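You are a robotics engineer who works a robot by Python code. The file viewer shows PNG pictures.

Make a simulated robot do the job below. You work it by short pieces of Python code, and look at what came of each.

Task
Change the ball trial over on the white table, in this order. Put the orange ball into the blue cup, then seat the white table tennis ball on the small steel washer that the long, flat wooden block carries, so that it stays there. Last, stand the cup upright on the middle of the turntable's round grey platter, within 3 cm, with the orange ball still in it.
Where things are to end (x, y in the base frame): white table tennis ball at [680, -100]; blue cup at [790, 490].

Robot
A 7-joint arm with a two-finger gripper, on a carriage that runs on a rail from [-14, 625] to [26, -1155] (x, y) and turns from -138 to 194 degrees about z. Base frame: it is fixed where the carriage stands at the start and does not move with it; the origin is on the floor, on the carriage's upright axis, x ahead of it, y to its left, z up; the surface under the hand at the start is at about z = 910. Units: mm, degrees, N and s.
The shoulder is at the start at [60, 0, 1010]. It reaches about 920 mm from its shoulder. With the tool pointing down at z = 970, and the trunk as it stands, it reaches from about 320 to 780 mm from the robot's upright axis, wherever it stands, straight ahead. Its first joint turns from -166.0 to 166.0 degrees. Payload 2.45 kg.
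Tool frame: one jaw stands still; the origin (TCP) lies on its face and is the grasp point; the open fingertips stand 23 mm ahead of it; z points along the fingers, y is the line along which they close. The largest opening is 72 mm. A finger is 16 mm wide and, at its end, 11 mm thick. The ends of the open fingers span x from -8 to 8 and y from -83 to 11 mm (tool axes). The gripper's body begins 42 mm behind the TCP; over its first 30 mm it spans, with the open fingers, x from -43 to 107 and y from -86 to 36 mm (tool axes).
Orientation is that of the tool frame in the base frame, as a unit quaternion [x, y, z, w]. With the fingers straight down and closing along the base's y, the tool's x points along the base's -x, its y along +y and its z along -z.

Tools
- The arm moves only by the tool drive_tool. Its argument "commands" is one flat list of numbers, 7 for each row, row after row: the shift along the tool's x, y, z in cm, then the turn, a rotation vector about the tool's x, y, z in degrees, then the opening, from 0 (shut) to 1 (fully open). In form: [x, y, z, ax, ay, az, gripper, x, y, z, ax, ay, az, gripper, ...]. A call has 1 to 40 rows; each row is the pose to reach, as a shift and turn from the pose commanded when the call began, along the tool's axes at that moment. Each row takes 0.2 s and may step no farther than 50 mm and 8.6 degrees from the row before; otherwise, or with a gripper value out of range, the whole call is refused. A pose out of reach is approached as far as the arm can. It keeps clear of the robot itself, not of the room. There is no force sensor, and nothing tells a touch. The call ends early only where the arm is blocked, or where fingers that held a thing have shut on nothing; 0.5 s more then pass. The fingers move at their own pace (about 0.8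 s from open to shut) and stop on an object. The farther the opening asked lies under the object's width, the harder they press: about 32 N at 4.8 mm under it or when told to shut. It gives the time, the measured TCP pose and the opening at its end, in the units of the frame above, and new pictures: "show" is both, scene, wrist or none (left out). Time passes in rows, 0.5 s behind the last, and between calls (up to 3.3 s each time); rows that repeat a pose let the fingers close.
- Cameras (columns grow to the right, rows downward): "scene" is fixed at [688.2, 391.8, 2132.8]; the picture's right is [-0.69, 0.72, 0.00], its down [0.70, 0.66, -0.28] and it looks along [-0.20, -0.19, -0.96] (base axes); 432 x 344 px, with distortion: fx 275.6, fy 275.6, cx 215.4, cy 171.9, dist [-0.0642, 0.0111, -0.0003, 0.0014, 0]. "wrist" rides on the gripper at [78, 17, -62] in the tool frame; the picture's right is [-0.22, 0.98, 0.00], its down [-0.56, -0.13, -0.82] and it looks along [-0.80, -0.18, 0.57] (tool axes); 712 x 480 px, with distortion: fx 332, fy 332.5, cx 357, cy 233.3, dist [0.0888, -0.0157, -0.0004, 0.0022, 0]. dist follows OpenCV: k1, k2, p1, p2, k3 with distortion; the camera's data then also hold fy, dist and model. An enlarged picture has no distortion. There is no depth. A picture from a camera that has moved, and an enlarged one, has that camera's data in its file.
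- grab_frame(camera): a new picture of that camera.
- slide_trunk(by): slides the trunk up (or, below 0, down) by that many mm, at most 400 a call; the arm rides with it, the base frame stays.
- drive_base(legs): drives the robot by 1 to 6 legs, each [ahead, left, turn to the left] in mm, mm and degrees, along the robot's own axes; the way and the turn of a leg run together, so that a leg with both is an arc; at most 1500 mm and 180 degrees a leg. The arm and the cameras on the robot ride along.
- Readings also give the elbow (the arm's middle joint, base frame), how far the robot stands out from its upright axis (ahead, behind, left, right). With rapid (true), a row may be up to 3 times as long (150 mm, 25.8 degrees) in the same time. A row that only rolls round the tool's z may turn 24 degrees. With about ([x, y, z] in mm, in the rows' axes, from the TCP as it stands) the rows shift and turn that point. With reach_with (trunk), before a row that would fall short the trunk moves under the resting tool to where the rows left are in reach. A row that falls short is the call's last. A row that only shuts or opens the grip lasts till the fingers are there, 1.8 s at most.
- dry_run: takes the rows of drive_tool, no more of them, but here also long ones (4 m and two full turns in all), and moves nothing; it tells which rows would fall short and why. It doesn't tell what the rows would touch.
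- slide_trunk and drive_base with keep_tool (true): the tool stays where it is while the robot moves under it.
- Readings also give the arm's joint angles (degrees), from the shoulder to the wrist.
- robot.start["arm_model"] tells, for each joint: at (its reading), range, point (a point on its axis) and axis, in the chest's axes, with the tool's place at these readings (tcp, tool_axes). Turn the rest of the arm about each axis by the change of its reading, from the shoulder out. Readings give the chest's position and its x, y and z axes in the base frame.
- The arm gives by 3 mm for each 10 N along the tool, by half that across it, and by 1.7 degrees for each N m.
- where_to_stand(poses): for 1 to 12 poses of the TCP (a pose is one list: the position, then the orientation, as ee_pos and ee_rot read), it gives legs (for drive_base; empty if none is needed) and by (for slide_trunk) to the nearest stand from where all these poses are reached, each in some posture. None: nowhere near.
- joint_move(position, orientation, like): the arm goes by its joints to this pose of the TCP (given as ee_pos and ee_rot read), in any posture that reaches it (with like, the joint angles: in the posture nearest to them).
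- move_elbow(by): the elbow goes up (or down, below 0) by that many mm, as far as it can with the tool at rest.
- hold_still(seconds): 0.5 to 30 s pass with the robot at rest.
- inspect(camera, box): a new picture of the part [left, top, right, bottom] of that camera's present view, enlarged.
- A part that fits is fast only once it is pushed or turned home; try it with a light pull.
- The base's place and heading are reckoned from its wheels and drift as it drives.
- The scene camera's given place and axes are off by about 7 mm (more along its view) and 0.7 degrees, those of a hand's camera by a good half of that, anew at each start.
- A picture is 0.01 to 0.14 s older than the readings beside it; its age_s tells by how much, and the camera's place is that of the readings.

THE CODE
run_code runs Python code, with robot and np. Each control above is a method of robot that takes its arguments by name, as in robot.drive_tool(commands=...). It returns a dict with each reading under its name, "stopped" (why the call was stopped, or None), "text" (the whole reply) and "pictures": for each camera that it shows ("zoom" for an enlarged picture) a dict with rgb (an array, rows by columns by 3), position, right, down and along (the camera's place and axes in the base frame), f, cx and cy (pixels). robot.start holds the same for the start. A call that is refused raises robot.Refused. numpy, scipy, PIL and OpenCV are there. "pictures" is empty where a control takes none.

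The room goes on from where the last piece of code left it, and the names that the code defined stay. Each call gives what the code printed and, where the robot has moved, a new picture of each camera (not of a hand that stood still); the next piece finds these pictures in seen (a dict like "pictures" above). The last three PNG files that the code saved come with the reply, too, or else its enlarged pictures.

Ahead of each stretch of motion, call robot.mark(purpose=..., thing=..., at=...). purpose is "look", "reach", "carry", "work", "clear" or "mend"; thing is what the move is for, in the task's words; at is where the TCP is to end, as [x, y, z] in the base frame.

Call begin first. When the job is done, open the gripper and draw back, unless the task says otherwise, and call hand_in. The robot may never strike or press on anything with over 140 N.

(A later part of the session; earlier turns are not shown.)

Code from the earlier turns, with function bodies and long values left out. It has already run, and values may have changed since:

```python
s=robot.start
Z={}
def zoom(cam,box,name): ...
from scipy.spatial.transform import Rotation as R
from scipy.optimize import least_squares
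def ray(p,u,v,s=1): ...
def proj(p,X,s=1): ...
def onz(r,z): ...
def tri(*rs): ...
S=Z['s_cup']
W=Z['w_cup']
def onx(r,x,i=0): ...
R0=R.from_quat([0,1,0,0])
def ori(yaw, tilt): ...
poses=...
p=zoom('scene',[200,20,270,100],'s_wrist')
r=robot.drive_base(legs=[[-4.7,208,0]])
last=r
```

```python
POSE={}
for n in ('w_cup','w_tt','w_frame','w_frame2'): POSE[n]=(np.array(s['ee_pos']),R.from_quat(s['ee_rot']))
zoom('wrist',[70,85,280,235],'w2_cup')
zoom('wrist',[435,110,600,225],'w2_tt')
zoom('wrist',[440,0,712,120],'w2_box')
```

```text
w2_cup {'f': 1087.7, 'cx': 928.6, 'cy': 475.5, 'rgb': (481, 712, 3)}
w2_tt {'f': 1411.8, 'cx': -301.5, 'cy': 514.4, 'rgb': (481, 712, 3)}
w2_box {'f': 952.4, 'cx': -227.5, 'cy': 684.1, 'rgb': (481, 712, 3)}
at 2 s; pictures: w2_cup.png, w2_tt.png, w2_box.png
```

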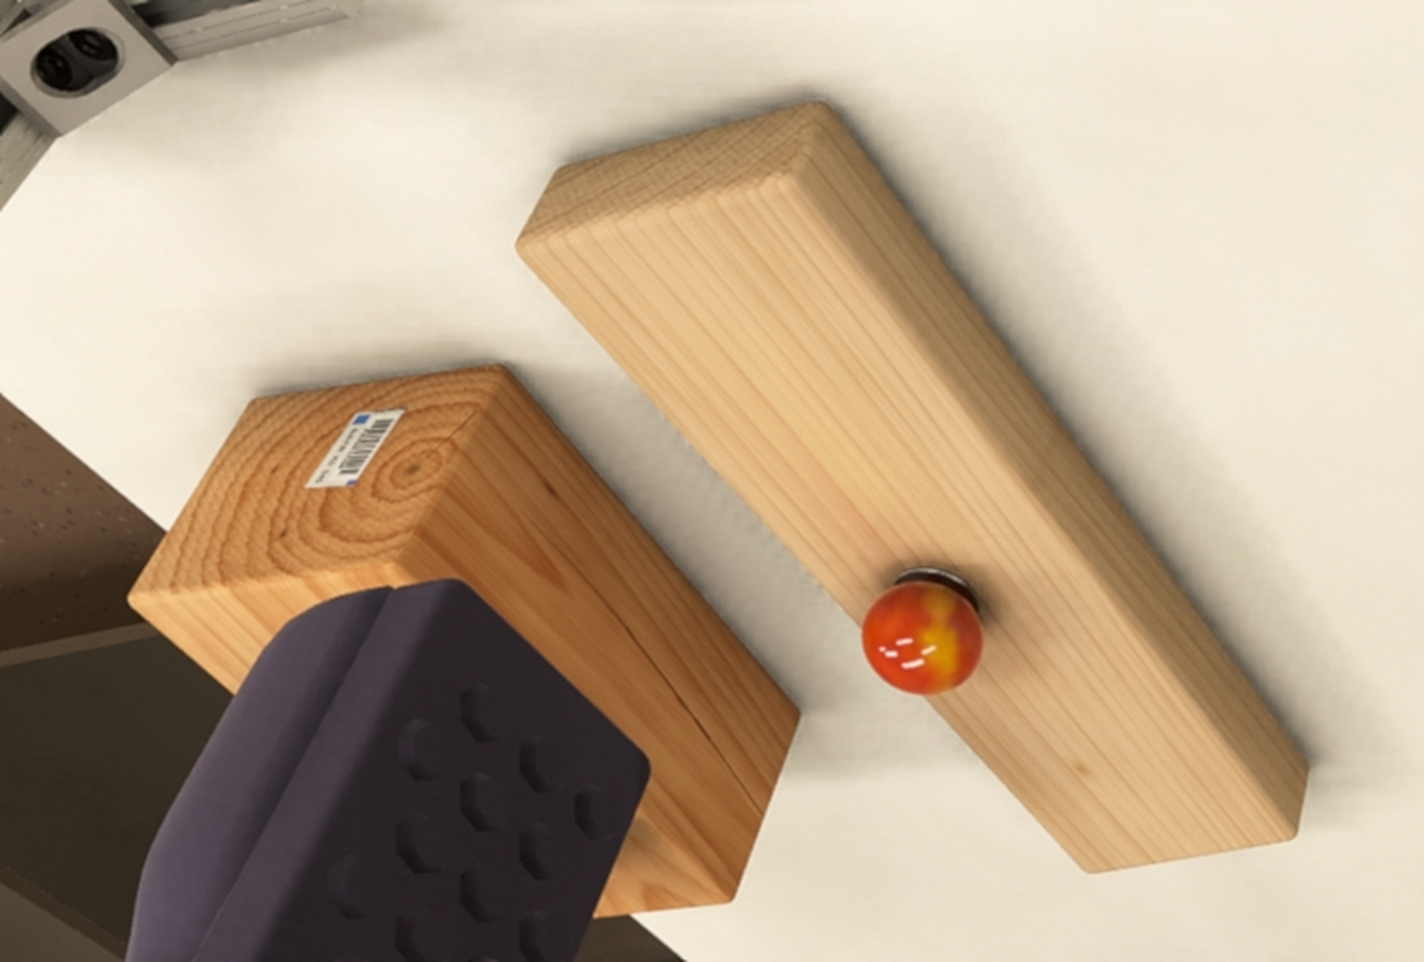

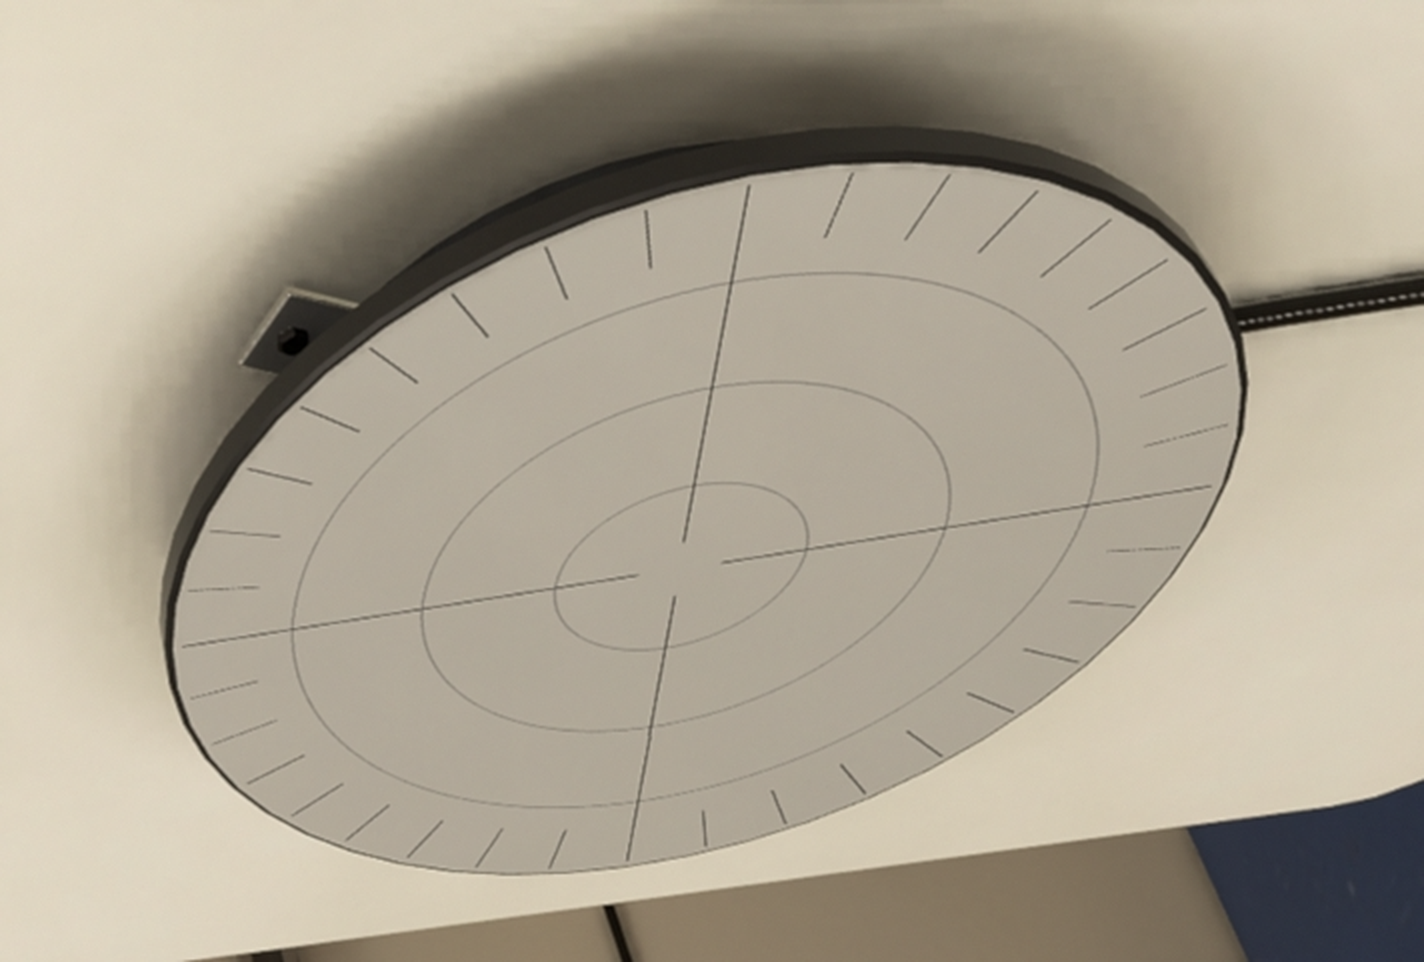

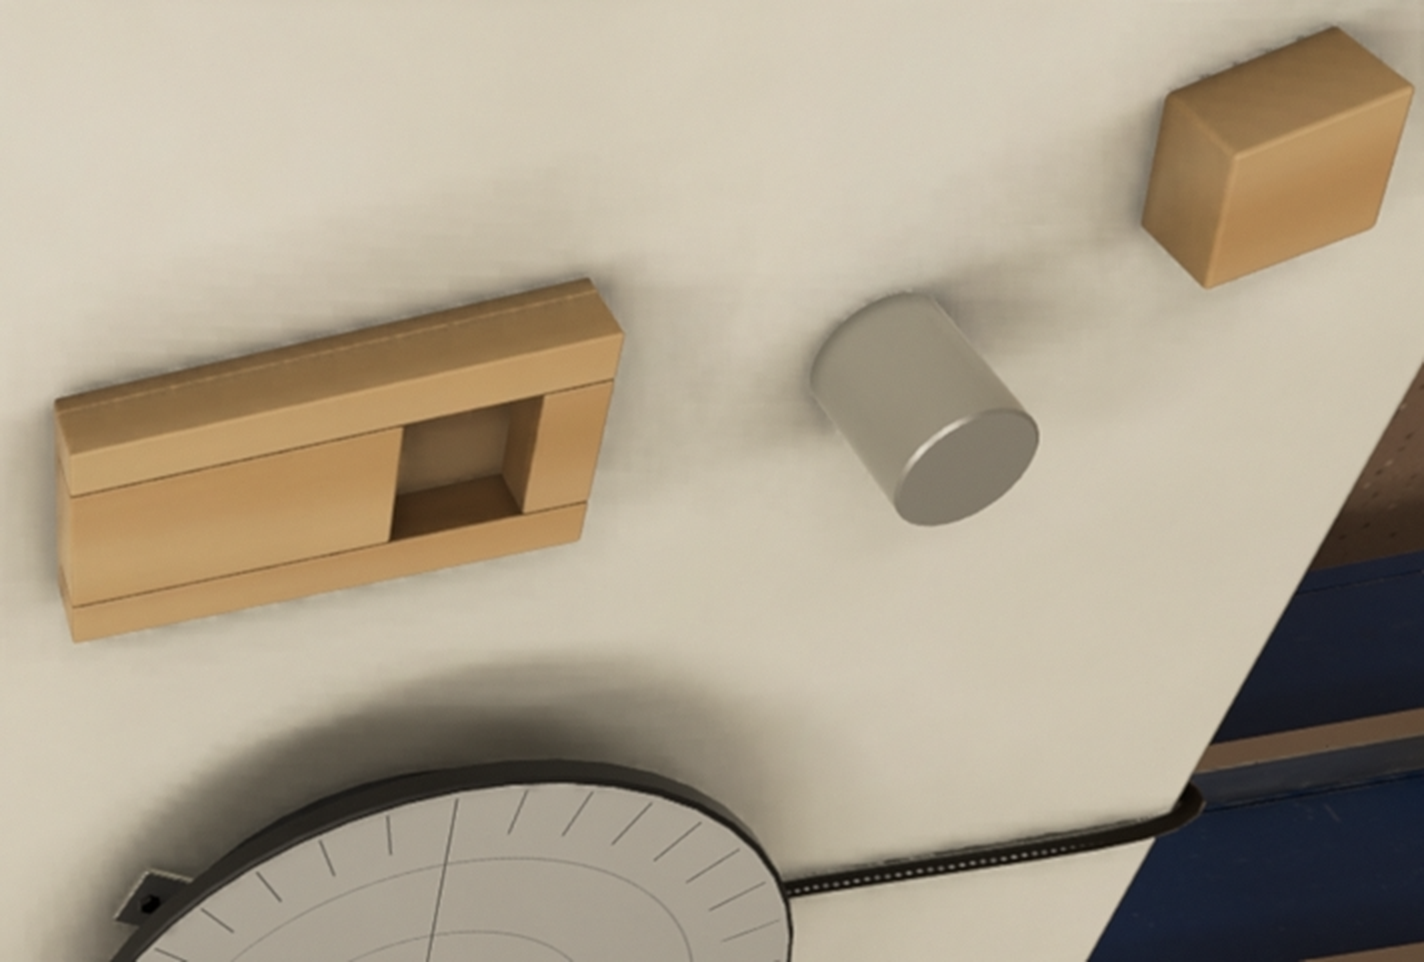

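```python
STOP={n:0 for n in ('w_cup','w_tt','w_frame','w_frame2')}; STOP.update({n:1 for n in ('w2_cup','w2_tt','w2_box')})
OBS={
'orange':[('s_cup',586,594),('w_cup',878,538),('w2_cup',922.5,637)],
'tall_tnr':[('s_cup',555,230),('w_cup',492,467),('w2_cup',402,567)],
'tall_tnl':[('s_cup',414,80),('w_cup',258,494),('w2_cup',129,600)],
'tall_bnr':[('s_cup',612,315),('w_cup',540,309),('w2_cup',503,366)],
'tall_tfr':[('s_cup',205,512),('w_cup',675,767),('w2_cup',733,901)],
'tall_bfr':[('s_cup',287,577),('w_cup',703,615),('w2_cup',800,714)],
'long_tnl':[('s_cup',808,291),('w_cup',620,190),('w2_cup',517,245)],
'knot':[('w_cup',955,659),('w2_cup',1081,768)],
'pith':[('w_cup',485,389),('w2_cup',412,469)],
'tt':[('s_tt',433,345),('w_tt',878,587),('w2_tt',679.5,569)],
'tt1':[('s_tt',248,160),('w_tt',463,652),('w2_tt',183,647)],
'tt2':[('s_tt',603,146),('w_tt',1056,264),('w2_tt',749,186)],
'tt3':[('s_tt',625,535),('w_tt',1321,519),('w2_tt',1211,486)],
'tt4':[('s_tt',257,554),('w_tt',746,829),('w2_tt',628,860)],
'box1':[('s_white',179,388),('w2_box',624,332)],
'box2':[('s_white',106,475),('w2_box',580,540)],
'cyl':[('s_white',260,560),('w2_box',967,467)],
'cube1':[('s_white',452,583),('w2_box',1413,88)],
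'cube2':[('s_white',423,643),('w2_box',1375,226)],
'cube3':[('s_white',391,546),('w2_box',1235,155)],
'bolt':[('s_frame2',457,511),('w_frame',481,147),('w2_cup',78,61)],
}
def corr(p,x):
    B=np.c_[p['right'],p['down'],p['along']]; q=dict(p)
    q['position']=p['position']+B@x[:3]; B2=B@R.from_rotvec(np.radians(x[3:])).as_matrix()
    q['right'],q['down'],q['along']=B2.T; return q
CAL={'s':np.zeros(6),'w':np.zeros(6)}; PT={}
EXTRA=[]
def ba():
    names=list(OBS); stops=sorted(set(STOP.values()))
    x0=np.r_[np.zeros(12+6*len(stops)),np.concatenate([tri(*[ray(Z[n],u,v,2) for n,u,v in OBS[k]])[0] for k in names])]
    def cams(x):
        return {n:(corr(Z[n],x[6:12]+x[12+6*stops.index(STOP[n]):][:6]) if n in STOP else corr(Z[n],x[:6])) for n in {o[0] for v in OBS.values() for o in v}}
    def f(x,show=False):
        C=cams(x); P=dict(zip(names,x[12+6*len(stops):].reshape(-1,3)))
        res=[x[:6]/[5,5,9,.5,.5,.5],x[6:12]/[2.5,2.5,3.5,.3,.3,.3]]
        for i,st in enumerate(stops): res.append(x[12+6*i:18+6*i]/([2,2,2,.12,.12,.12] if st==0 else [.4,.4,.4,.07,.07,.07]))
        for k in names:
            for n,u,v in OBS[k]:
                dd=(P[k]-C[n]['position'])@C[n]['along']
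                sg=np.hypot(1.2,(1.0 if k[:4] in('tall','long','bolt','cube') else .25)*2*C[n]['f']/dd)
                e=proj(C[n],P[k],2)[0]-[u,v]; res.append(e/sg)
                if show and np.abs(e/sg).max()>2: print('  big',k,n,e)
        res.append([(P['tt1'][2]-P['tt3'][2])/.4,(P['tt2'][2]-P['tt4'][2])/.4,(P['tall_tnr'][2]-P['tall_tfr'][2])/1.5])
        for g in EXTRA: res.append(g(x,P))
        return np.concatenate(res)
    o=least_squares(f,x0,loss='soft_l1'); f(o.x,True); x=o.x
    CAL['s']=x[:6];CAL['w']=x[6:12]; PT.update(zip(names,x[12+6*len(stops):].reshape(-1,3)))
    global CAMS; CAMS=cams(x)
    sd=np.sqrt(np.diag(np.linalg.inv(o.jac.T@o.jac)))
    with np.printoptions(precision=2): print('cost',o.cost,CAL,sd[6:12])
    for i,k in enumerate(names): print(k,PT[k],sd[12+6*len(stops)+3*i:][:3])
ba()
p=Z['w_frame'];P0,Q0=POSE['w_frame']
for t in ([8,0,23],[-8,0,23],[8,11,23],[8,-72,23],[-8,-72,23],[0,0,0]): print(t,proj(p,P0+Q0.apply(t),2),proj(corr(p,CAL['w']),P0+Q0.apply(t),2))
```

```text
cost 4.779329843252024 {'s': array([ 1.67, -3.05, -1.85,  0.17,  0.36, -0.14]), 'w': array([ 0.27,  0.12,  1.53, -0.14, -0.16, -0.12])} [2.41 2.46 3.68 0.19 0.24 0.2 ]
orange [669.7 -98.1 967.2] [5.6 4.8 5.7]
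tall_tnr [ 582.3 -201.4  998.7] [5.3 5.4 5.7]
tall_tnl [ 577.4 -288.6  997.6] [5.6 6.1 5.9]
tall_bnr [ 582.6 -202.4  912.7] [5.6 5.7 6.6]
tall_tfr [ 746.5 -210.8  998.4] [6.3 5.7 5.7]
tall_bfr [ 746.4 -211.6  912.5] [6.5 5.9 6.6]
long_tnl [ 525.2 -136.7  946.7] [5.1 5.  6.2]
knot [759.4 -96.7 948.9] [6.5 5.1 6.2]
pith [ 579.9 -212.6  958.5] [5.6 5.8 6.2]
tt [785.3 495.2 965.4] [6.1 4.4 5.7]
tt1 [787.2 378.8 965.7] [6.  4.  5.7]
tt2 [669.5 493.  965.5] [5.2 4.1 5.7]
tt3 [783.1 611.  965.7] [6.2 5.  5.8]
tt4 [901.1 497.8 965.4] [7.  4.7 5.8]
box1 [544.1 520.7 940.4] [4.7 4.1 6. ]
box2 [603.3 521.7 941.2] [5.  4.2 6. ]
cyl [582.  602.  970.6] [4.9 4.6 5.7]
cube1 [520.8 684.3 945.8] [4.8 5.2 6.3]
cube2 [553.2 691.8 946.3] [5.  5.3 6.2]
cube3 [528.1 650.8 945.5] [4.8 5.  6.3]
bolt [ 452. -202.  950.] [4.9 5.6 6.3]
[8, 0, 23] [[865.3 344.8]] [[865.8 338.6]]
[-8, 0, 23] [[890.3 428.4]] [[891.2 423.8]]
[8, 11, 23] [[948.3 330.3]] [[950.  323.9]]
[8, -72, 23] [[388.  428.6]] [[383.1 423.2]]
[-8, -72, 23] [[456.2 496.2]] [[452.6 491.9]]
[0, 0, 0] [[878.6 519.9]] [[878.8 516.3]]
at 2 s; pictures: none, as the robot has not moved
```

```python
from scipy.spatial.transform import Slerp
from scipy.interpolate import PchipInterpolator
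GR=[1.0]
def cur(): return np.array(last['ee_pos'],float),R.from_quat(last['ee_rot'])
def path(wps,step=40,astep=7,start=None,minrows=3):
    P,Q=start or cur()
    Ps=[P]+[np.array(w[0],float) for w in wps]; Qs=[Q]+[w[1] for w in wps]; Gs=[GR[0]]+[w[2]/72 for w in wps]
    L=[max(np.linalg.norm(Ps[i+1]-Ps[i])/(wps[i][3] if len(wps[i])>3 else step),np.degrees((Qs[i].inv()*Qs[i+1]).magnitude())/astep,.05) for i in range(len(wps))]
    T=np.r_[0,np.cumsum(L)]
    V=np.c_[Q.inv().apply(np.array(Ps)-P)/10,[np.degrees((Q.inv()*q).as_rotvec()) for q in Qs],Gs]
    Vb=np.c_[np.array(Ps),V[:,3:]]; F=PchipInterpolator(T,Vb)
    n=max(minrows,int(np.ceil(T[-1]))+2)
    while True:
        k=np.arange(n); w=np.minimum(1,np.minimum(k+1,n-k)/3.); t=np.cumsum(w)/w.sum()*T[-1]
        A=F(t); rows=np.c_[Q.inv().apply(A[:,:3]-P)/10,A[:,3:]]; rows[:,6]=np.clip(rows[:,6],0,1)
        D=np.diff(np.r_[np.zeros((1,7)),rows],axis=0)
        if np.linalg.norm(D[:,:3],axis=1).max()<4.9 and np.linalg.norm(D[:,3:6],axis=1).max()<8.4: return rows
        n+=1
def dry(rows): print(len(rows),'rows;',robot.dry_run(commands=[float(v) for v in rows.ravel()])['text'])
def go(rows):
    global last
    last=robot.drive_tool(commands=[float(v) for v in np.asarray(rows).ravel()]); GR[0]=float(np.asarray(rows)[-1][6]); print(last['text'],'| stopped',last['stopped'])
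print('post top',*tri(ray(corr(Z['s_frame2'],CAL['s']),271,157,2),ray(CAMS['w_frame'],195,578,2)))
print('cup',*tri(ray(CAMS['s_cup'],235,224,2),ray(CAMS['w_cup'],447,801,2)))
Qo=ori(-30,15); ball=np.array([672,-98,966.])
pre=ball-Qo.apply([0,-23,65])
print(pre)
rows=path([(pre,Qo,52)],step=45); dry(rows)
```

```text
post top [ 452.3 -231.2 1261. ] [np.float64(2.3), np.float64(2.3)]
cup [ 665.6 -249.1 1070.2] [np.float64(0.6), np.float64(0.6)]
[ 668.9  -69.7 1028.8]
16 rows; every row is in reach
at 2 s; pictures: scene, wrist
```

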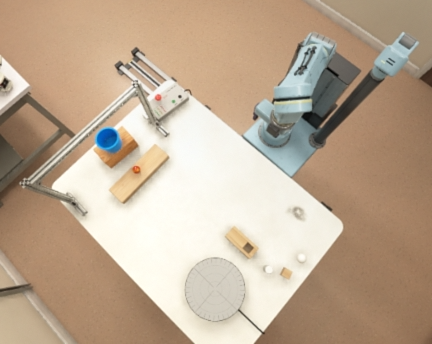

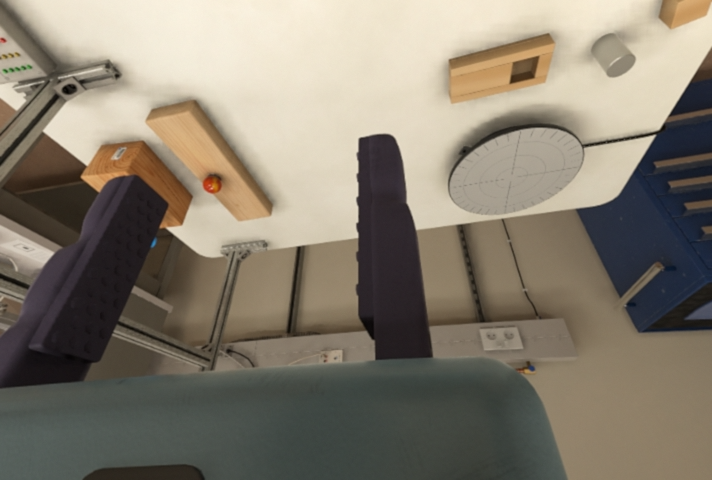

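```python
go(rows)
zoom('wrist',[200,0,420,150],'w3_ball');zoom('wrist',[0,100,360,400],'w3_cup');zoom('scene',[60,90,200,210],'s3')
STOP.update(w3_ball=2,w3_cup=2)
```

```text
t: 5.8
ee_pos: [667.4, -67.9, 1031.7]
ee_rot: [0.257, 0.958, -0.032, 0.127]
gripper_width: 52.0
joint angles: [17.0, 43.9, -13.7, 66.3, -7.6, 65.4, -18.1]
elbow: [348.5, 111.5, 1274.5]
joints allow a turn about the tool's z of: [260.0, -180.0]
trunk travel left (down, up): [-493.0, 97.0]
robot x, y, heading: [-7.3, 209.0, -0.0]
stands out: [705.0, 228.0, 629.0, 1576.0]
chest position: [-4.4, 209.4, 1010.7]
chest axes: [[1.0, 0.0, 0.0], [0.0, 1.0, 0.0], [0.0, 0.0, 1.0]] | stopped None
w3_ball {'f': 1093.1, 'cx': 506.6, 'cy': 743.7, 'rgb': (481, 712, 3)}
w3_cup {'f': 542.4, 'cx': 576.6, 'cy': 214.3, 'rgb': (481, 712, 3)}
s3 {'f': 767.2, 'cx': 459.9, 'cy': 234.2, 'rgb': (343, 432, 3)}
at 6 s; pictures: scene, wrist, w3_ball.png, w3_cup.png, s3.png
```

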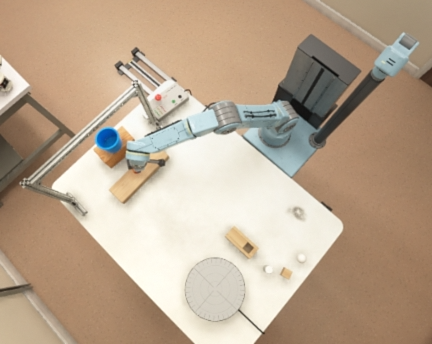

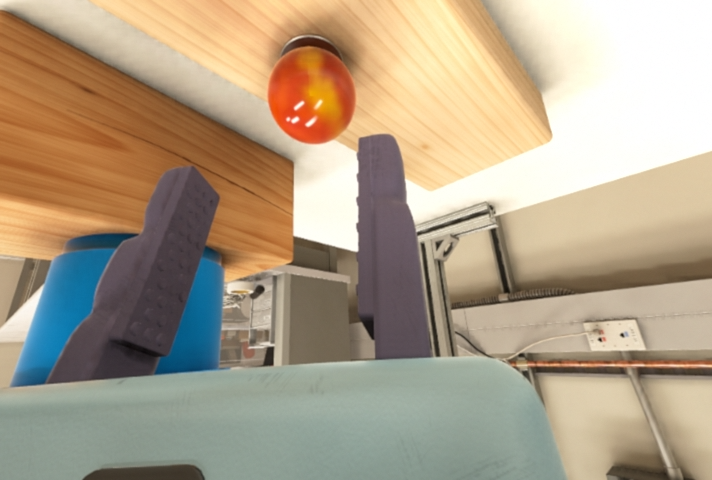

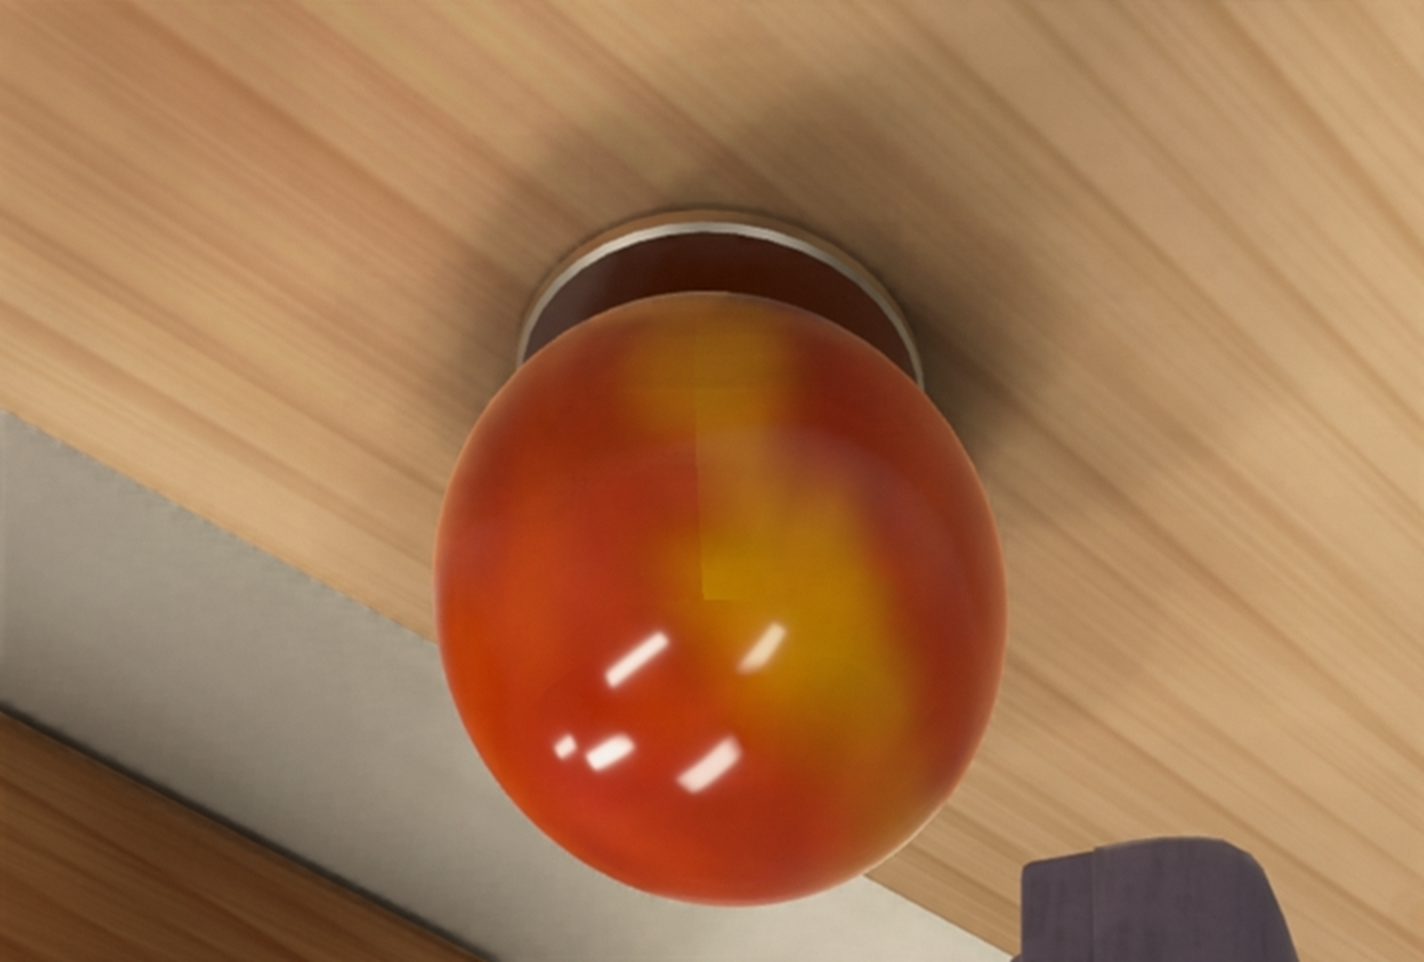

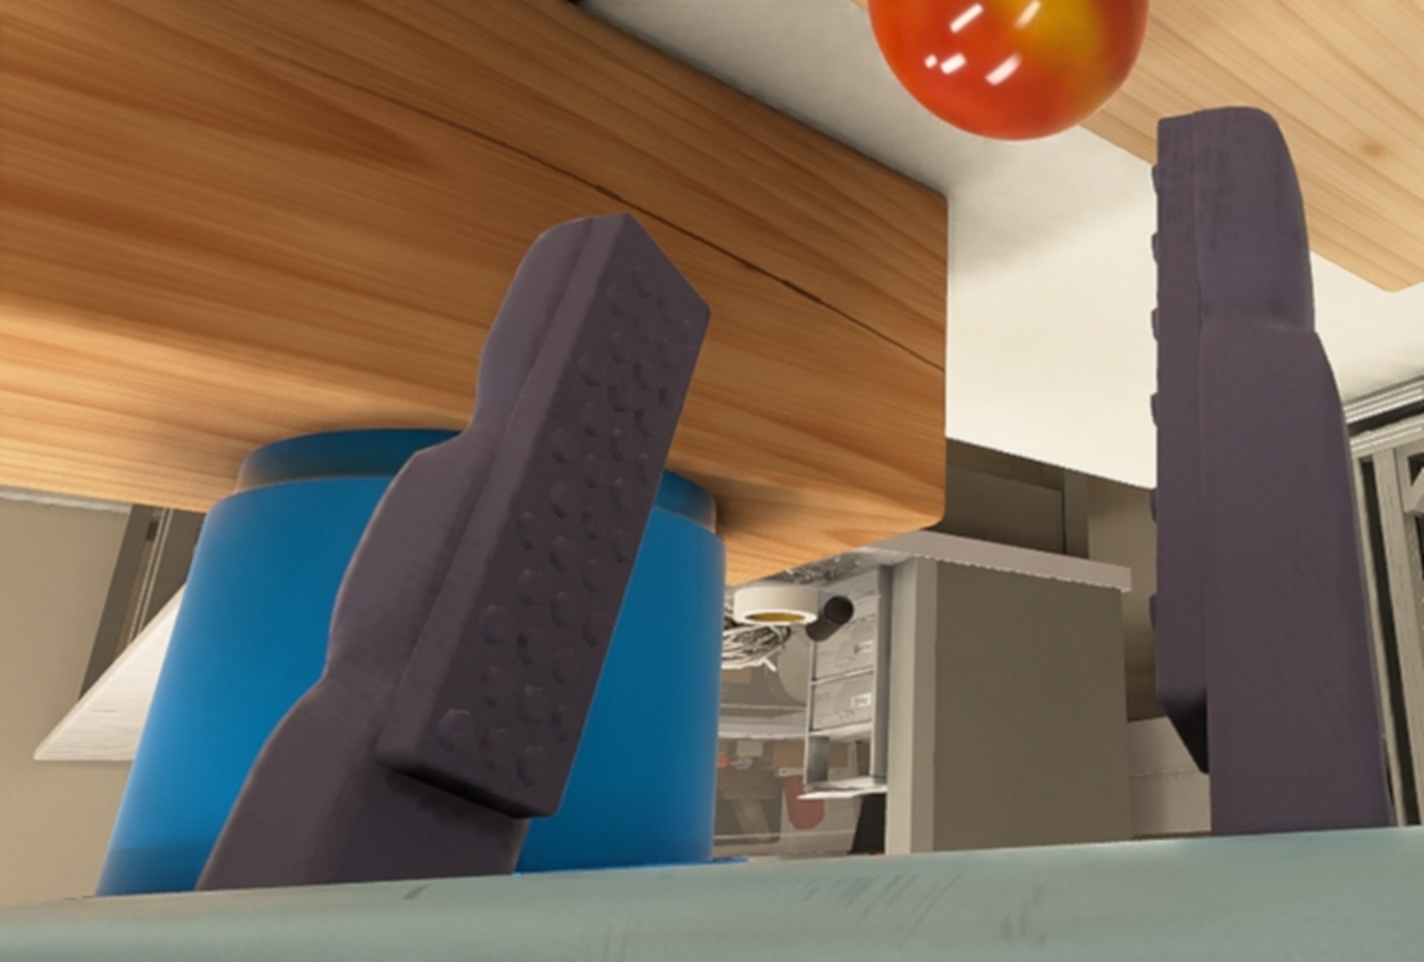

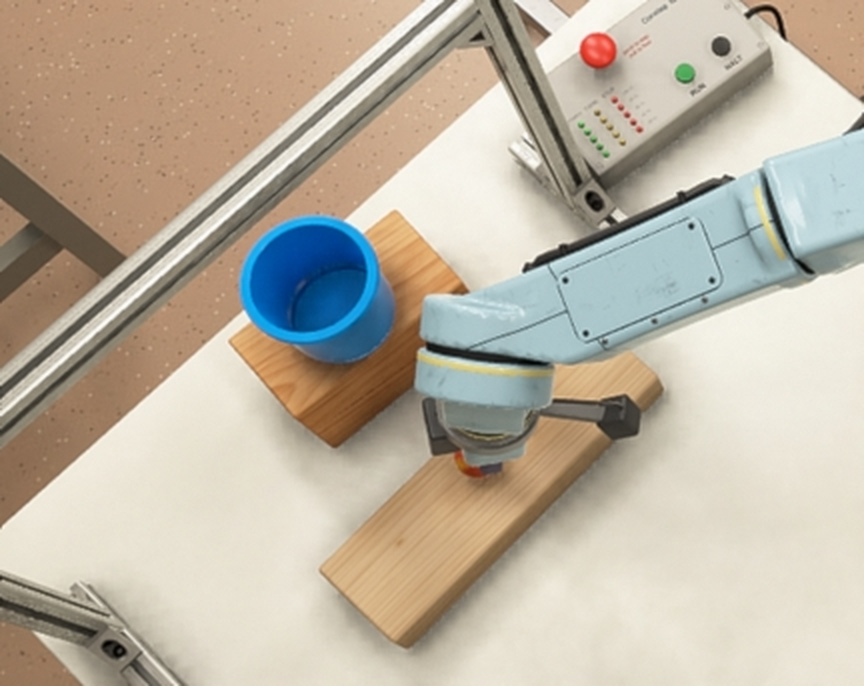

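```python
r=robot.grab_frame(camera='wrist');print(r['text']); print([k for k in r])
def campose(p):
    # tool pose from the camera's given place
    p0=s['pictures']['wrist']; B0=np.c_[p0['right'],p0['down'],p0['along']]; Q0=R.from_quat(s['ee_rot'])
    Bt=Q0.inv().as_matrix()@B0; ct=Q0.inv().apply(p0['position']-s['ee_pos'])
    Q=R.from_matrix(np.c_[p['right'],p['down'],p['along']]@Bt.T); return p['position']-Q.apply(ct),Q
print(campose(Z['w3_ball'])[0],campose(r['pictures']['wrist'])[0],campose(seen['wrist'])[0])
def cone(name,pts):
    p=Z[name]; D=np.array([ray(p,u,v,2)[1] for u,v in pts]); a=np.linalg.lstsq(D,np.ones(len(D)),rcond=None)[0]
    c=1/np.linalg.norm(a); a*=c; sn=np.sqrt(1-c*c)
    return proj(p,p['position']+100*a,2)[0],sn
from scipy.ndimage import map_coordinates,gaussian_filter
def cone_ref(name,pts,w=5,skip=None):
    p=Z[name]; uv,sn=cone(name,pts); im=gaussian_filter(p['rgb'].astype(float),(.7,.7,0))
    B=np.c_[p['right'],p['down'],p['along']]
    def dirs(U): 
        U=(U+.5)/2-.5; d=np.c_[(U[:,0]-p['cx'])/p['f'],(U[:,1]-p['cy'])/p['f'],np.ones(len(U))]; return d/np.linalg.norm(d,axis=1)[:,None]
    a=dirs(uv[None])[0]; e1=np.cross(a,[0,1,0]);e1/=np.linalg.norm(e1);e2=np.cross(a,e1); E=[]
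    for t in np.linspace(0,2*np.pi,120,endpoint=False):
        d=a*np.sqrt(1-sn*sn)+sn*(np.cos(t)*e1+np.sin(t)*e2); u=d[:2]/d[2]*p['f']+[p['cx'],p['cy']]
        if skip and skip(*(2*u)): continue
        n=u-((uv+.5)/2-.5); n/=np.linalg.norm(n); k=np.linspace(-w,w,8*w+1); U=u+k[:,None]*n
        if U.min()<1 or U[:,0].max()>im.shape[1]-2 or U[:,1].max()>im.shape[0]-2: continue
        g=np.linalg.norm([np.gradient(map_coordinates(im[...,c],[U[:,1],U[:,0]],order=3,prefilter=False)) for c in range(3)],axis=0)
        E.append((U[g.argmax()]+.5)*2-.5)
    D=dirs(np.array(E))
    def f(x): return (np.arccos(D@dirs(x[None,:2])[0])-x[2]/1000)*p['f']
    o=least_squares(f,[*uv,np.arcsin(sn)*1000],loss='cauchy',f_scale=.4)
    print(name,o.x,'inl',(abs(o.fun)<.7).mean().round(2),len(D)); return o.x[:2],np.sin(o.x[2]/1000)
SN={}
OBS['orange']=[]
for n,pts in [('w3_ball',[(434,575),(1007,610),(705,291),(740,906),(520,370),(865,875)]),('w2_cup',[(863,635),(983,637),(922,581),(922,694)]),('w_cup',[(832,538),(925,538),(878,489),(878,586)]),('s_cup',[(537,594),(635,594),(586,548),(586,641)])]:
    uv,sn=cone_ref(n,pts,3); OBS['orange'].append((n,*uv)); SN[n]=sn
OBS['knot'].append(('w3_cup',1372,149)); OBS['tall_bfr'].append(('w3_cup',947,197)); OBS['tall_tfr'].append(('w3_cup',942,522))
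ba()
for n in SN: print(n,2*SN[n]*np.linalg.norm(PT['orange']-CAMS[n]['position']))
```

```text
taken
['stopped', 'text', 'taken', 'pictures']
[ 668.1  -68.5 1031.6] [ 668.1  -68.5 1031.6] [ 668.1  -68.5 1031.6]
w3_ball [723.7 612.7 119.3] inl 0.76 120
w2_cup [922.7 637.5  23.4] inl 0.85 120
w_cup [877.9 540.2  25.8] inl 0.73 120
s_cup [584.6 593.6  13.6] inl 0.82 120
cost 7.519252155140197 {'s': array([ 2.35, -2.54,  2.36,  0.09,  0.2 , -0.43]), 'w': array([-0.44,  1.7 ,  5.  , -0.28,  0.1 , -0.3 ])} [2.22 3.08 4.06 0.16 0.19 0.2 ]
orange [674.2 -94.8 971.2] [3.2 3.5 3.9]
tall_tnr [ 587.3 -197.4 1002.7] [3.  3.5 4. ]
tall_tnl [ 583.  -284.2 1001.2] [2.9 3.7 4.3]
tall_bnr [ 587.9 -198.7  916.9] [3.2 3.8 4.5]
tall_tfr [ 750.3 -205.9 1002.8] [3.3 3.8 3.8]
tall_bfr [ 750.7 -206.9  916.9] [3.5 4.1 4.1]
long_tnl [ 530.5 -133.7  950.4] [3.1 3.5 4.5]
knot [762.8 -92.7 953.3] [3.9 3.7 4. ]
pith [ 585.1 -208.7  962.5] [3.3 3.9 4.5]
tt [785.3 495.3 969.2] [4.9 4.  4.6]
tt1 [787.9 379.7 969.5] [4.7 3.8 4.6]
tt2 [670.2 492.4 969.3] [4.7 3.7 4.6]
tt3 [782.4 610.3 969.5] [5.3 4.2 4.6]
tt4 [900.4 498.6 969.4] [5.3 4.3 4.6]
box1 [545.7 519.2 943.7] [4.8 3.6 4.9]
box2 [604.4 520.6 944.7] [4.9 3.7 4.9]
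cyl [582.8 600.3 973.7] [5.  3.8 4.9]
cube1 [521.6 681.7 948.9] [5.3 4.2 5.5]
cube2 [553.7 689.3 949.5] [5.4 4.2 5.4]
cube3 [529.  648.4 948.7] [5.2 4.1 5.4]
bolt [ 458.1 -199.   953.5] [2.9 3.6 4.6]
w3_ball 35.54969663966073
w2_cup 35.28717402302132
w_cup 34.35263402663811
s_cup 34.32915482797774
at 6 s; pictures: none, as the robot has not moved
```

```python
def toolray(n,u,v,x=np.zeros(6)):
    P,Q=campose(Z[n]); o,d=ray(corr(Z[n],x),u,v,2); return Q.inv().apply(o-P),Q.inv().apply(d)
FN=[('w_frame',348,416,72),('w3_cup',628,212,52),('w3_ball',1022,863,0)]
FF=[('w_frame',420,485,72),('w3_cup',712,310,52)]
for x in (np.zeros(6),CAL['w']):
    for F in (FN,FF):
        rs=[]
        for n,u,v,g in F:
            o,d=toolray(n,u,v,x); rs.append((o+[0,g,0],d))
        print(*tri(*rs),[onx(r_,23,2) for r_ in rs])
    # pad rear corners
    for F in ([('w_frame',112,824,72),('w3_cup',380,764,52),('w3_cup',1157,694,0)],[('w_frame',266,862,72),('w3_cup',556,815,52),('w3_cup',1198,768,0)]):
        rs=[]
        for n,u,v,g in F:
            o,d=toolray(n,u,v,x); rs.append((o+[0,g,0],d))
        print('rear',*tri(*rs))
zoom('wrist',[80,150,250,370],'w3_f1');zoom('wrist',[320,120,450,370],'w3_f2');zoom('wrist',[400,60,570,270],'w3_far');STOP.update(w3_far=2)
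```

```text
[17.5  4.1 15.4] [np.float64(0.3), np.float64(0.4), np.float64(0.1)] [array([11.5, -3.8, 23. ]), array([11.6, -2.7, 23. ]), array([11.3,  2.9, 23. ])]
[ 1.4  2.5 17.1] [np.float64(0.1), np.float64(0.1)] [array([-4.3, -3.9, 23. ]), array([-4.5, -2.5, 23. ])]
rear [ 20.1   4.6 -38.9] [np.float64(0.3), np.float64(0.4), np.float64(0.1)]
rear [  2.3   3.7 -37.5] [np.float64(0.1), np.float64(0.2), np.float64(0.1)]
[12.1  2.5 16.4] [np.float64(0.3), np.float64(0.3), np.float64(0.1)] [array([ 6.5, -4.5, 23. ]), array([ 6.8, -3.5, 23. ]), array([ 6.9,  1.5, 23. ])]
[-4.1  1.  17.9] [np.float64(0.0), np.float64(0.0)] [array([-9.1, -4.6, 23. ]), array([-9.2, -3.3, 23. ])]
rear [ 14.9   3.1 -37.9] [np.float64(0.3), np.float64(0.4), np.float64(0.4)]
rear [ -3.    2.3 -36.5] [np.float64(0.3), np.float64(0.2), np.float64(0.3)]
w3_f1 {'f': 739.7, 'cx': 768.1, 'cy': 182.9, 'rgb': (481, 712, 3)}
w3_f2 {'f': 647.9, 'cx': 302.0, 'cy': 218.3, 'rgb': (481, 712, 3)}
w3_far {'f': 777.2, 'cx': 66.5, 'cy': 395.3, 'rgb': (481, 712, 3)}
at 6 s; pictures: w3_f1.png, w3_f2.png, w3_far.png
```

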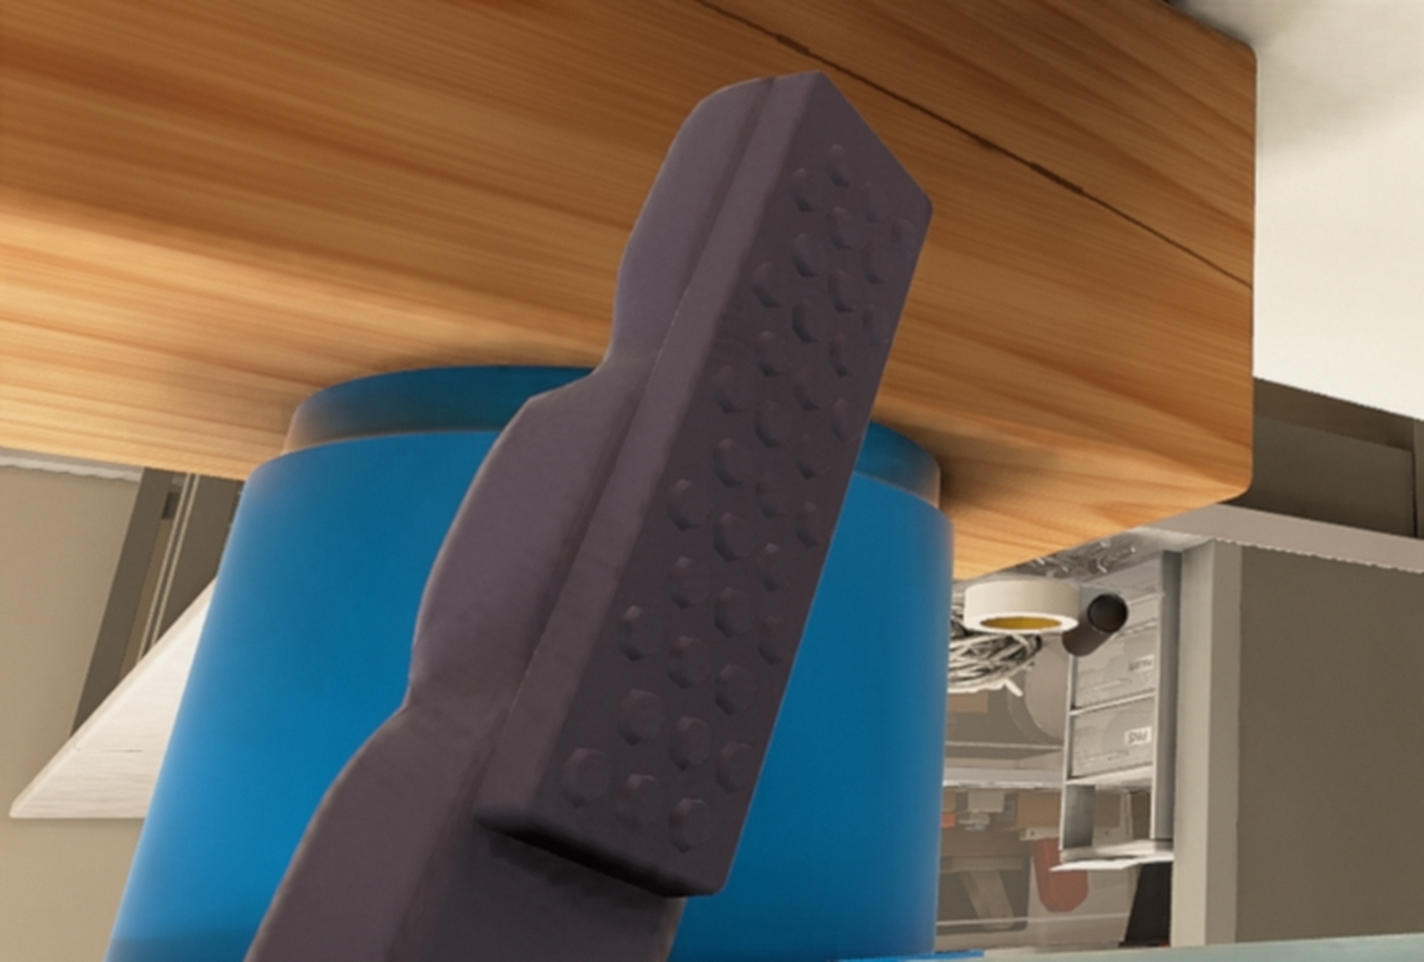

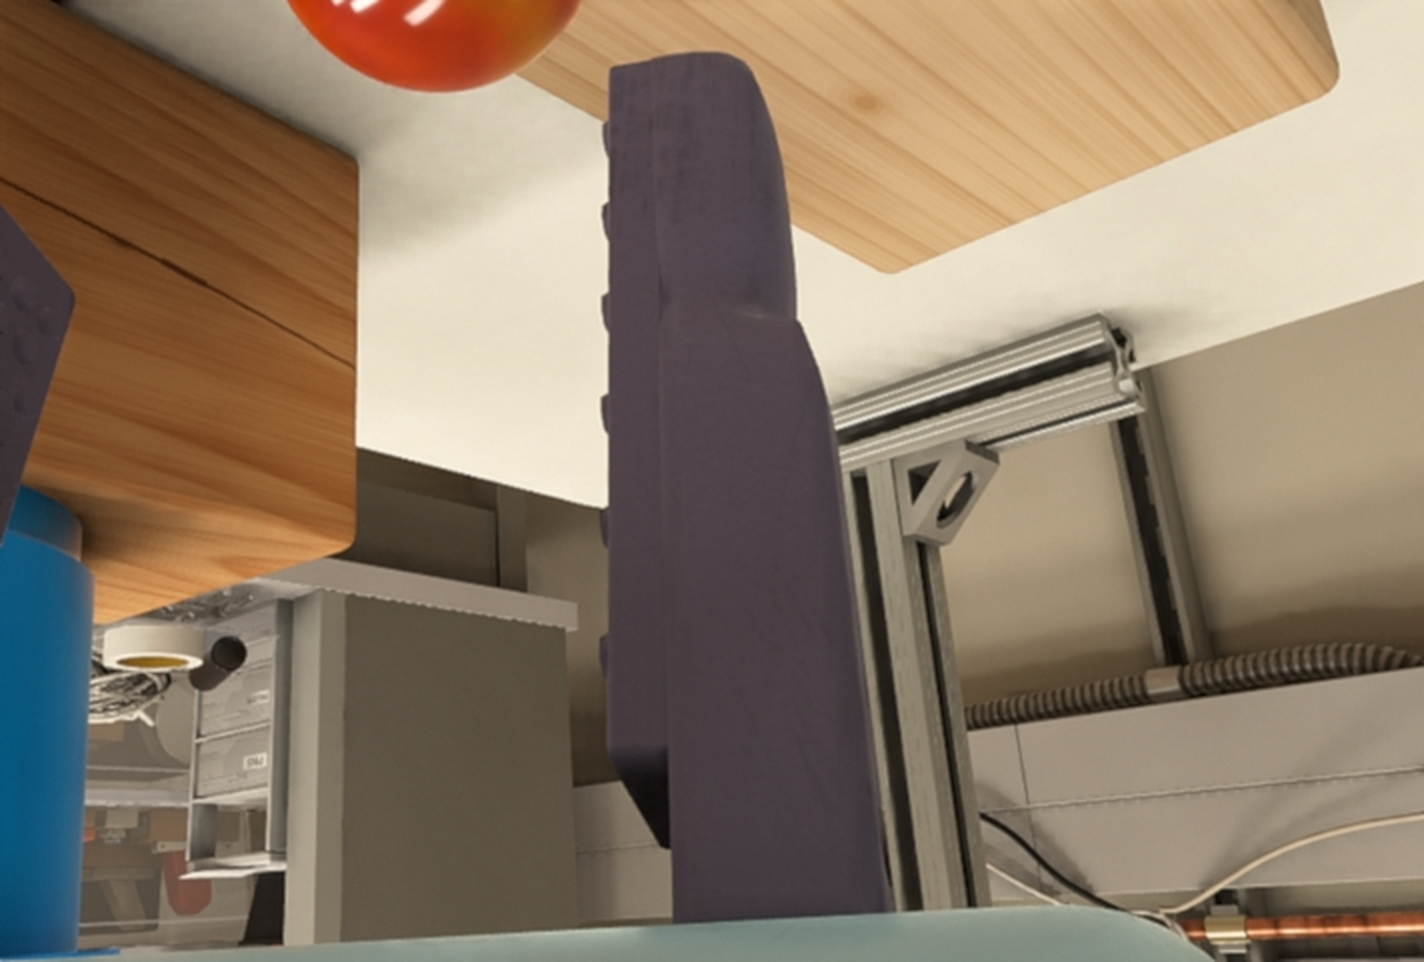

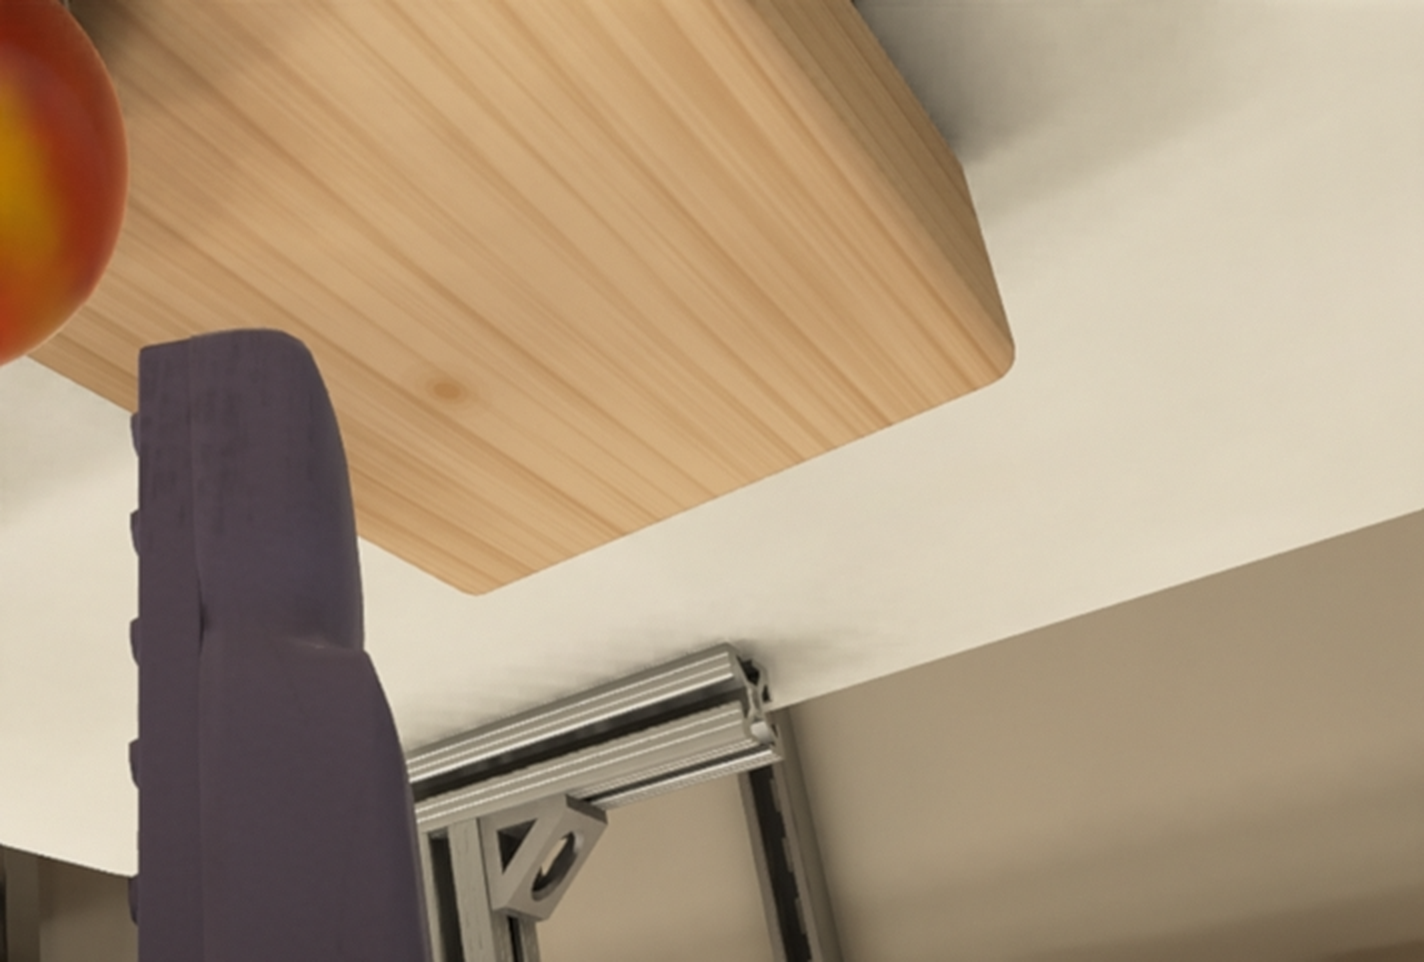

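```python
RN=[('w_frame',112,824,72),('w3_cup',380,764,52),('w3_cup',1157,694,0)];RF=[('w_frame',266,862,72),('w3_cup',556,815,52),('w3_cup',1198,768,0)]
TR={}
def ftri(F,x):
    rs=[]
    for n,u,v,g in F:
        if n not in TR: TR[n]=campose(Z[n])
        P,Q=TR[n]; o,d=ray(corr(Z[n],x),u,v,2); o,d=Q.inv().apply(o-P),Q.inv().apply(d)
        rs.append((o+[0,g+.7 if g else -.7,0],d))
    return tri(*rs)[0]
def fing(x,P):
    a,b,c,d=[ftri(F,x[6:12]) for F in (FN,FF,RN,RF)]
    return np.array([(a[0]-8)/1.,a[1]/.6,(a[2]-22.5)/1.5,(c[0]+d[0])/2/1.2,(c[1]+d[1])/2/.8])
EXTRA[:]=[fing]
OBS['knot'][-1]=('w3_far',446,389); OBS['knot'].append(('s3',400,542))
ba()
print([ftri(F,CAL['w']) for F in (FN,FF,RN,RF)])
for n in SN: print(n,2*SN[n]*np.linalg.norm(PT['orange']-CAMS[n]['position']))
o,d=toolray('w3_ball',*OBS['orange'][0][1:],CAL['w']); print('ball in tool',o+d*17.5/SN['w3_ball'])
```

```text
cost 9.0655157201443 {'s': array([ 0.77, -1.75,  5.8 ,  0.06,  0.06, -0.26]), 'w': array([-1.09,  0.38, 10.28, -0.34, -0.06, -0.29])} [0.56 1.29 1.23 0.14 0.12 0.19]
orange [677.1 -98.5 968.1] [1.6 1.5 2.1]
tall_tnr [ 589.9 -200.8  999.6] [1.6 1.9 2.2]
tall_tnl [ 585.4 -287.7  998.2] [1.7 2.4 2.7]
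tall_bnr [ 590.7 -202.4  913.5] [1.7 2.2 2.9]
tall_tfr [ 753.  -209.8  999.8] [1.8 1.9 2.1]
tall_bfr [ 753.6 -211.1  913.7] [2.  2.1 2.5]
long_tnl [ 533.3 -137.2  947. ] [1.6 1.9 2.8]
knot [766.1 -96.8 949.8] [1.9 1.4 2.1]
pith [ 587.8 -212.3  959.3] [2.  2.5 2.9]
tt [789.6 491.6 965.1] [2.9 1.4 2.9]
tt1 [792.1 376.  965.4] [2.6 1.2 2.9]
tt2 [674.4 488.9 965.2] [2.5 1.3 2.9]
tt3 [786.9 606.6 965.4] [3.1 1.7 2.9]
tt4 [904.9 494.6 965.3] [3.2 1.5 2.9]
box1 [550.  516.  939.4] [2.6 1.5 3.2]
box2 [608.8 517.3 940.5] [2.7 1.5 3.1]
cyl [587.2 597.  969.4] [2.8 1.8 3.1]
cube1 [526.2 678.5 944.4] [3.  2.4 3.9]
cube2 [558.4 686.1 945. ] [3.  2.4 3.8]
cube3 [533.6 645.3 944.2] [2.9 2.3 3.8]
bolt [ 460.7 -202.3  950.2] [1.4 2.4 3. ]
[array([ 7.5, -0.1, 21.9]), array([-7.2,  0.1, 21.7]), array([ 10.5,   0.6, -33.4]), array([ -7.7,  -0.2, -32.1])]
w3_ball 35.596809884324365
w2_cup 35.30516784516417
w_cup 34.37063343329743
s_cup 34.34594782319372
ball in tool [ -4.1 -20.9  65.1]
at 6 s; pictures: none, as the robot has not moved
```

```python
last['ee_pos']=list((campose(Z['w3_ball'])[0]+np.array(last['ee_pos']))/2)
ball=np.array([676.7,-98.2,968.6])
g=ball-Qo.apply([0,-19,11]); print(g)
robot.mark(purpose='reach',thing='orange ball',at=list(map(float,g)))
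go(path([(ball-Qo.apply([0,-22,28]),Qo,48,22),(g,Qo,46,12)]))
zoom('wrist',[160,70,440,290],'w4_ball');STOP['w4_ball']=3
print(campose(Z['w4_ball'])[0])
```

```text
[683.7 -80.3 979.2]
t: 7.2
ee_pos: [683.7, -80.4, 975.6]
ee_rot: [0.256, 0.958, -0.036, 0.125]
gripper_width: 45.7
joint angles: [18.1, 49.8, -12.9, 64.3, -5.8, 60.9, -17.2]
elbow: [372.1, 93.5, 1244.6]
joints allow a turn about the tool's z of: [240.0, -180.0]
trunk travel left (down, up): [-493.0, 97.0]
robot x, y, heading: [-7.3, 209.0, -0.0]
stands out: [721.0, 228.0, 629.0, 1576.0]
chest position: [-4.3, 209.4, 1010.7]
chest axes: [[1.0, 0.0, -0.0001], [0.0, 1.0, 0.0], [0.0001, 0.0, 1.0]] | stopped None
w4_ball {'f': 739.7, 'cx': 478.2, 'cy': 355.4, 'rgb': (481, 712, 3)}
[684.5 -80.9 976.1]
at 7 s; pictures: scene, wrist, w4_ball.png
```

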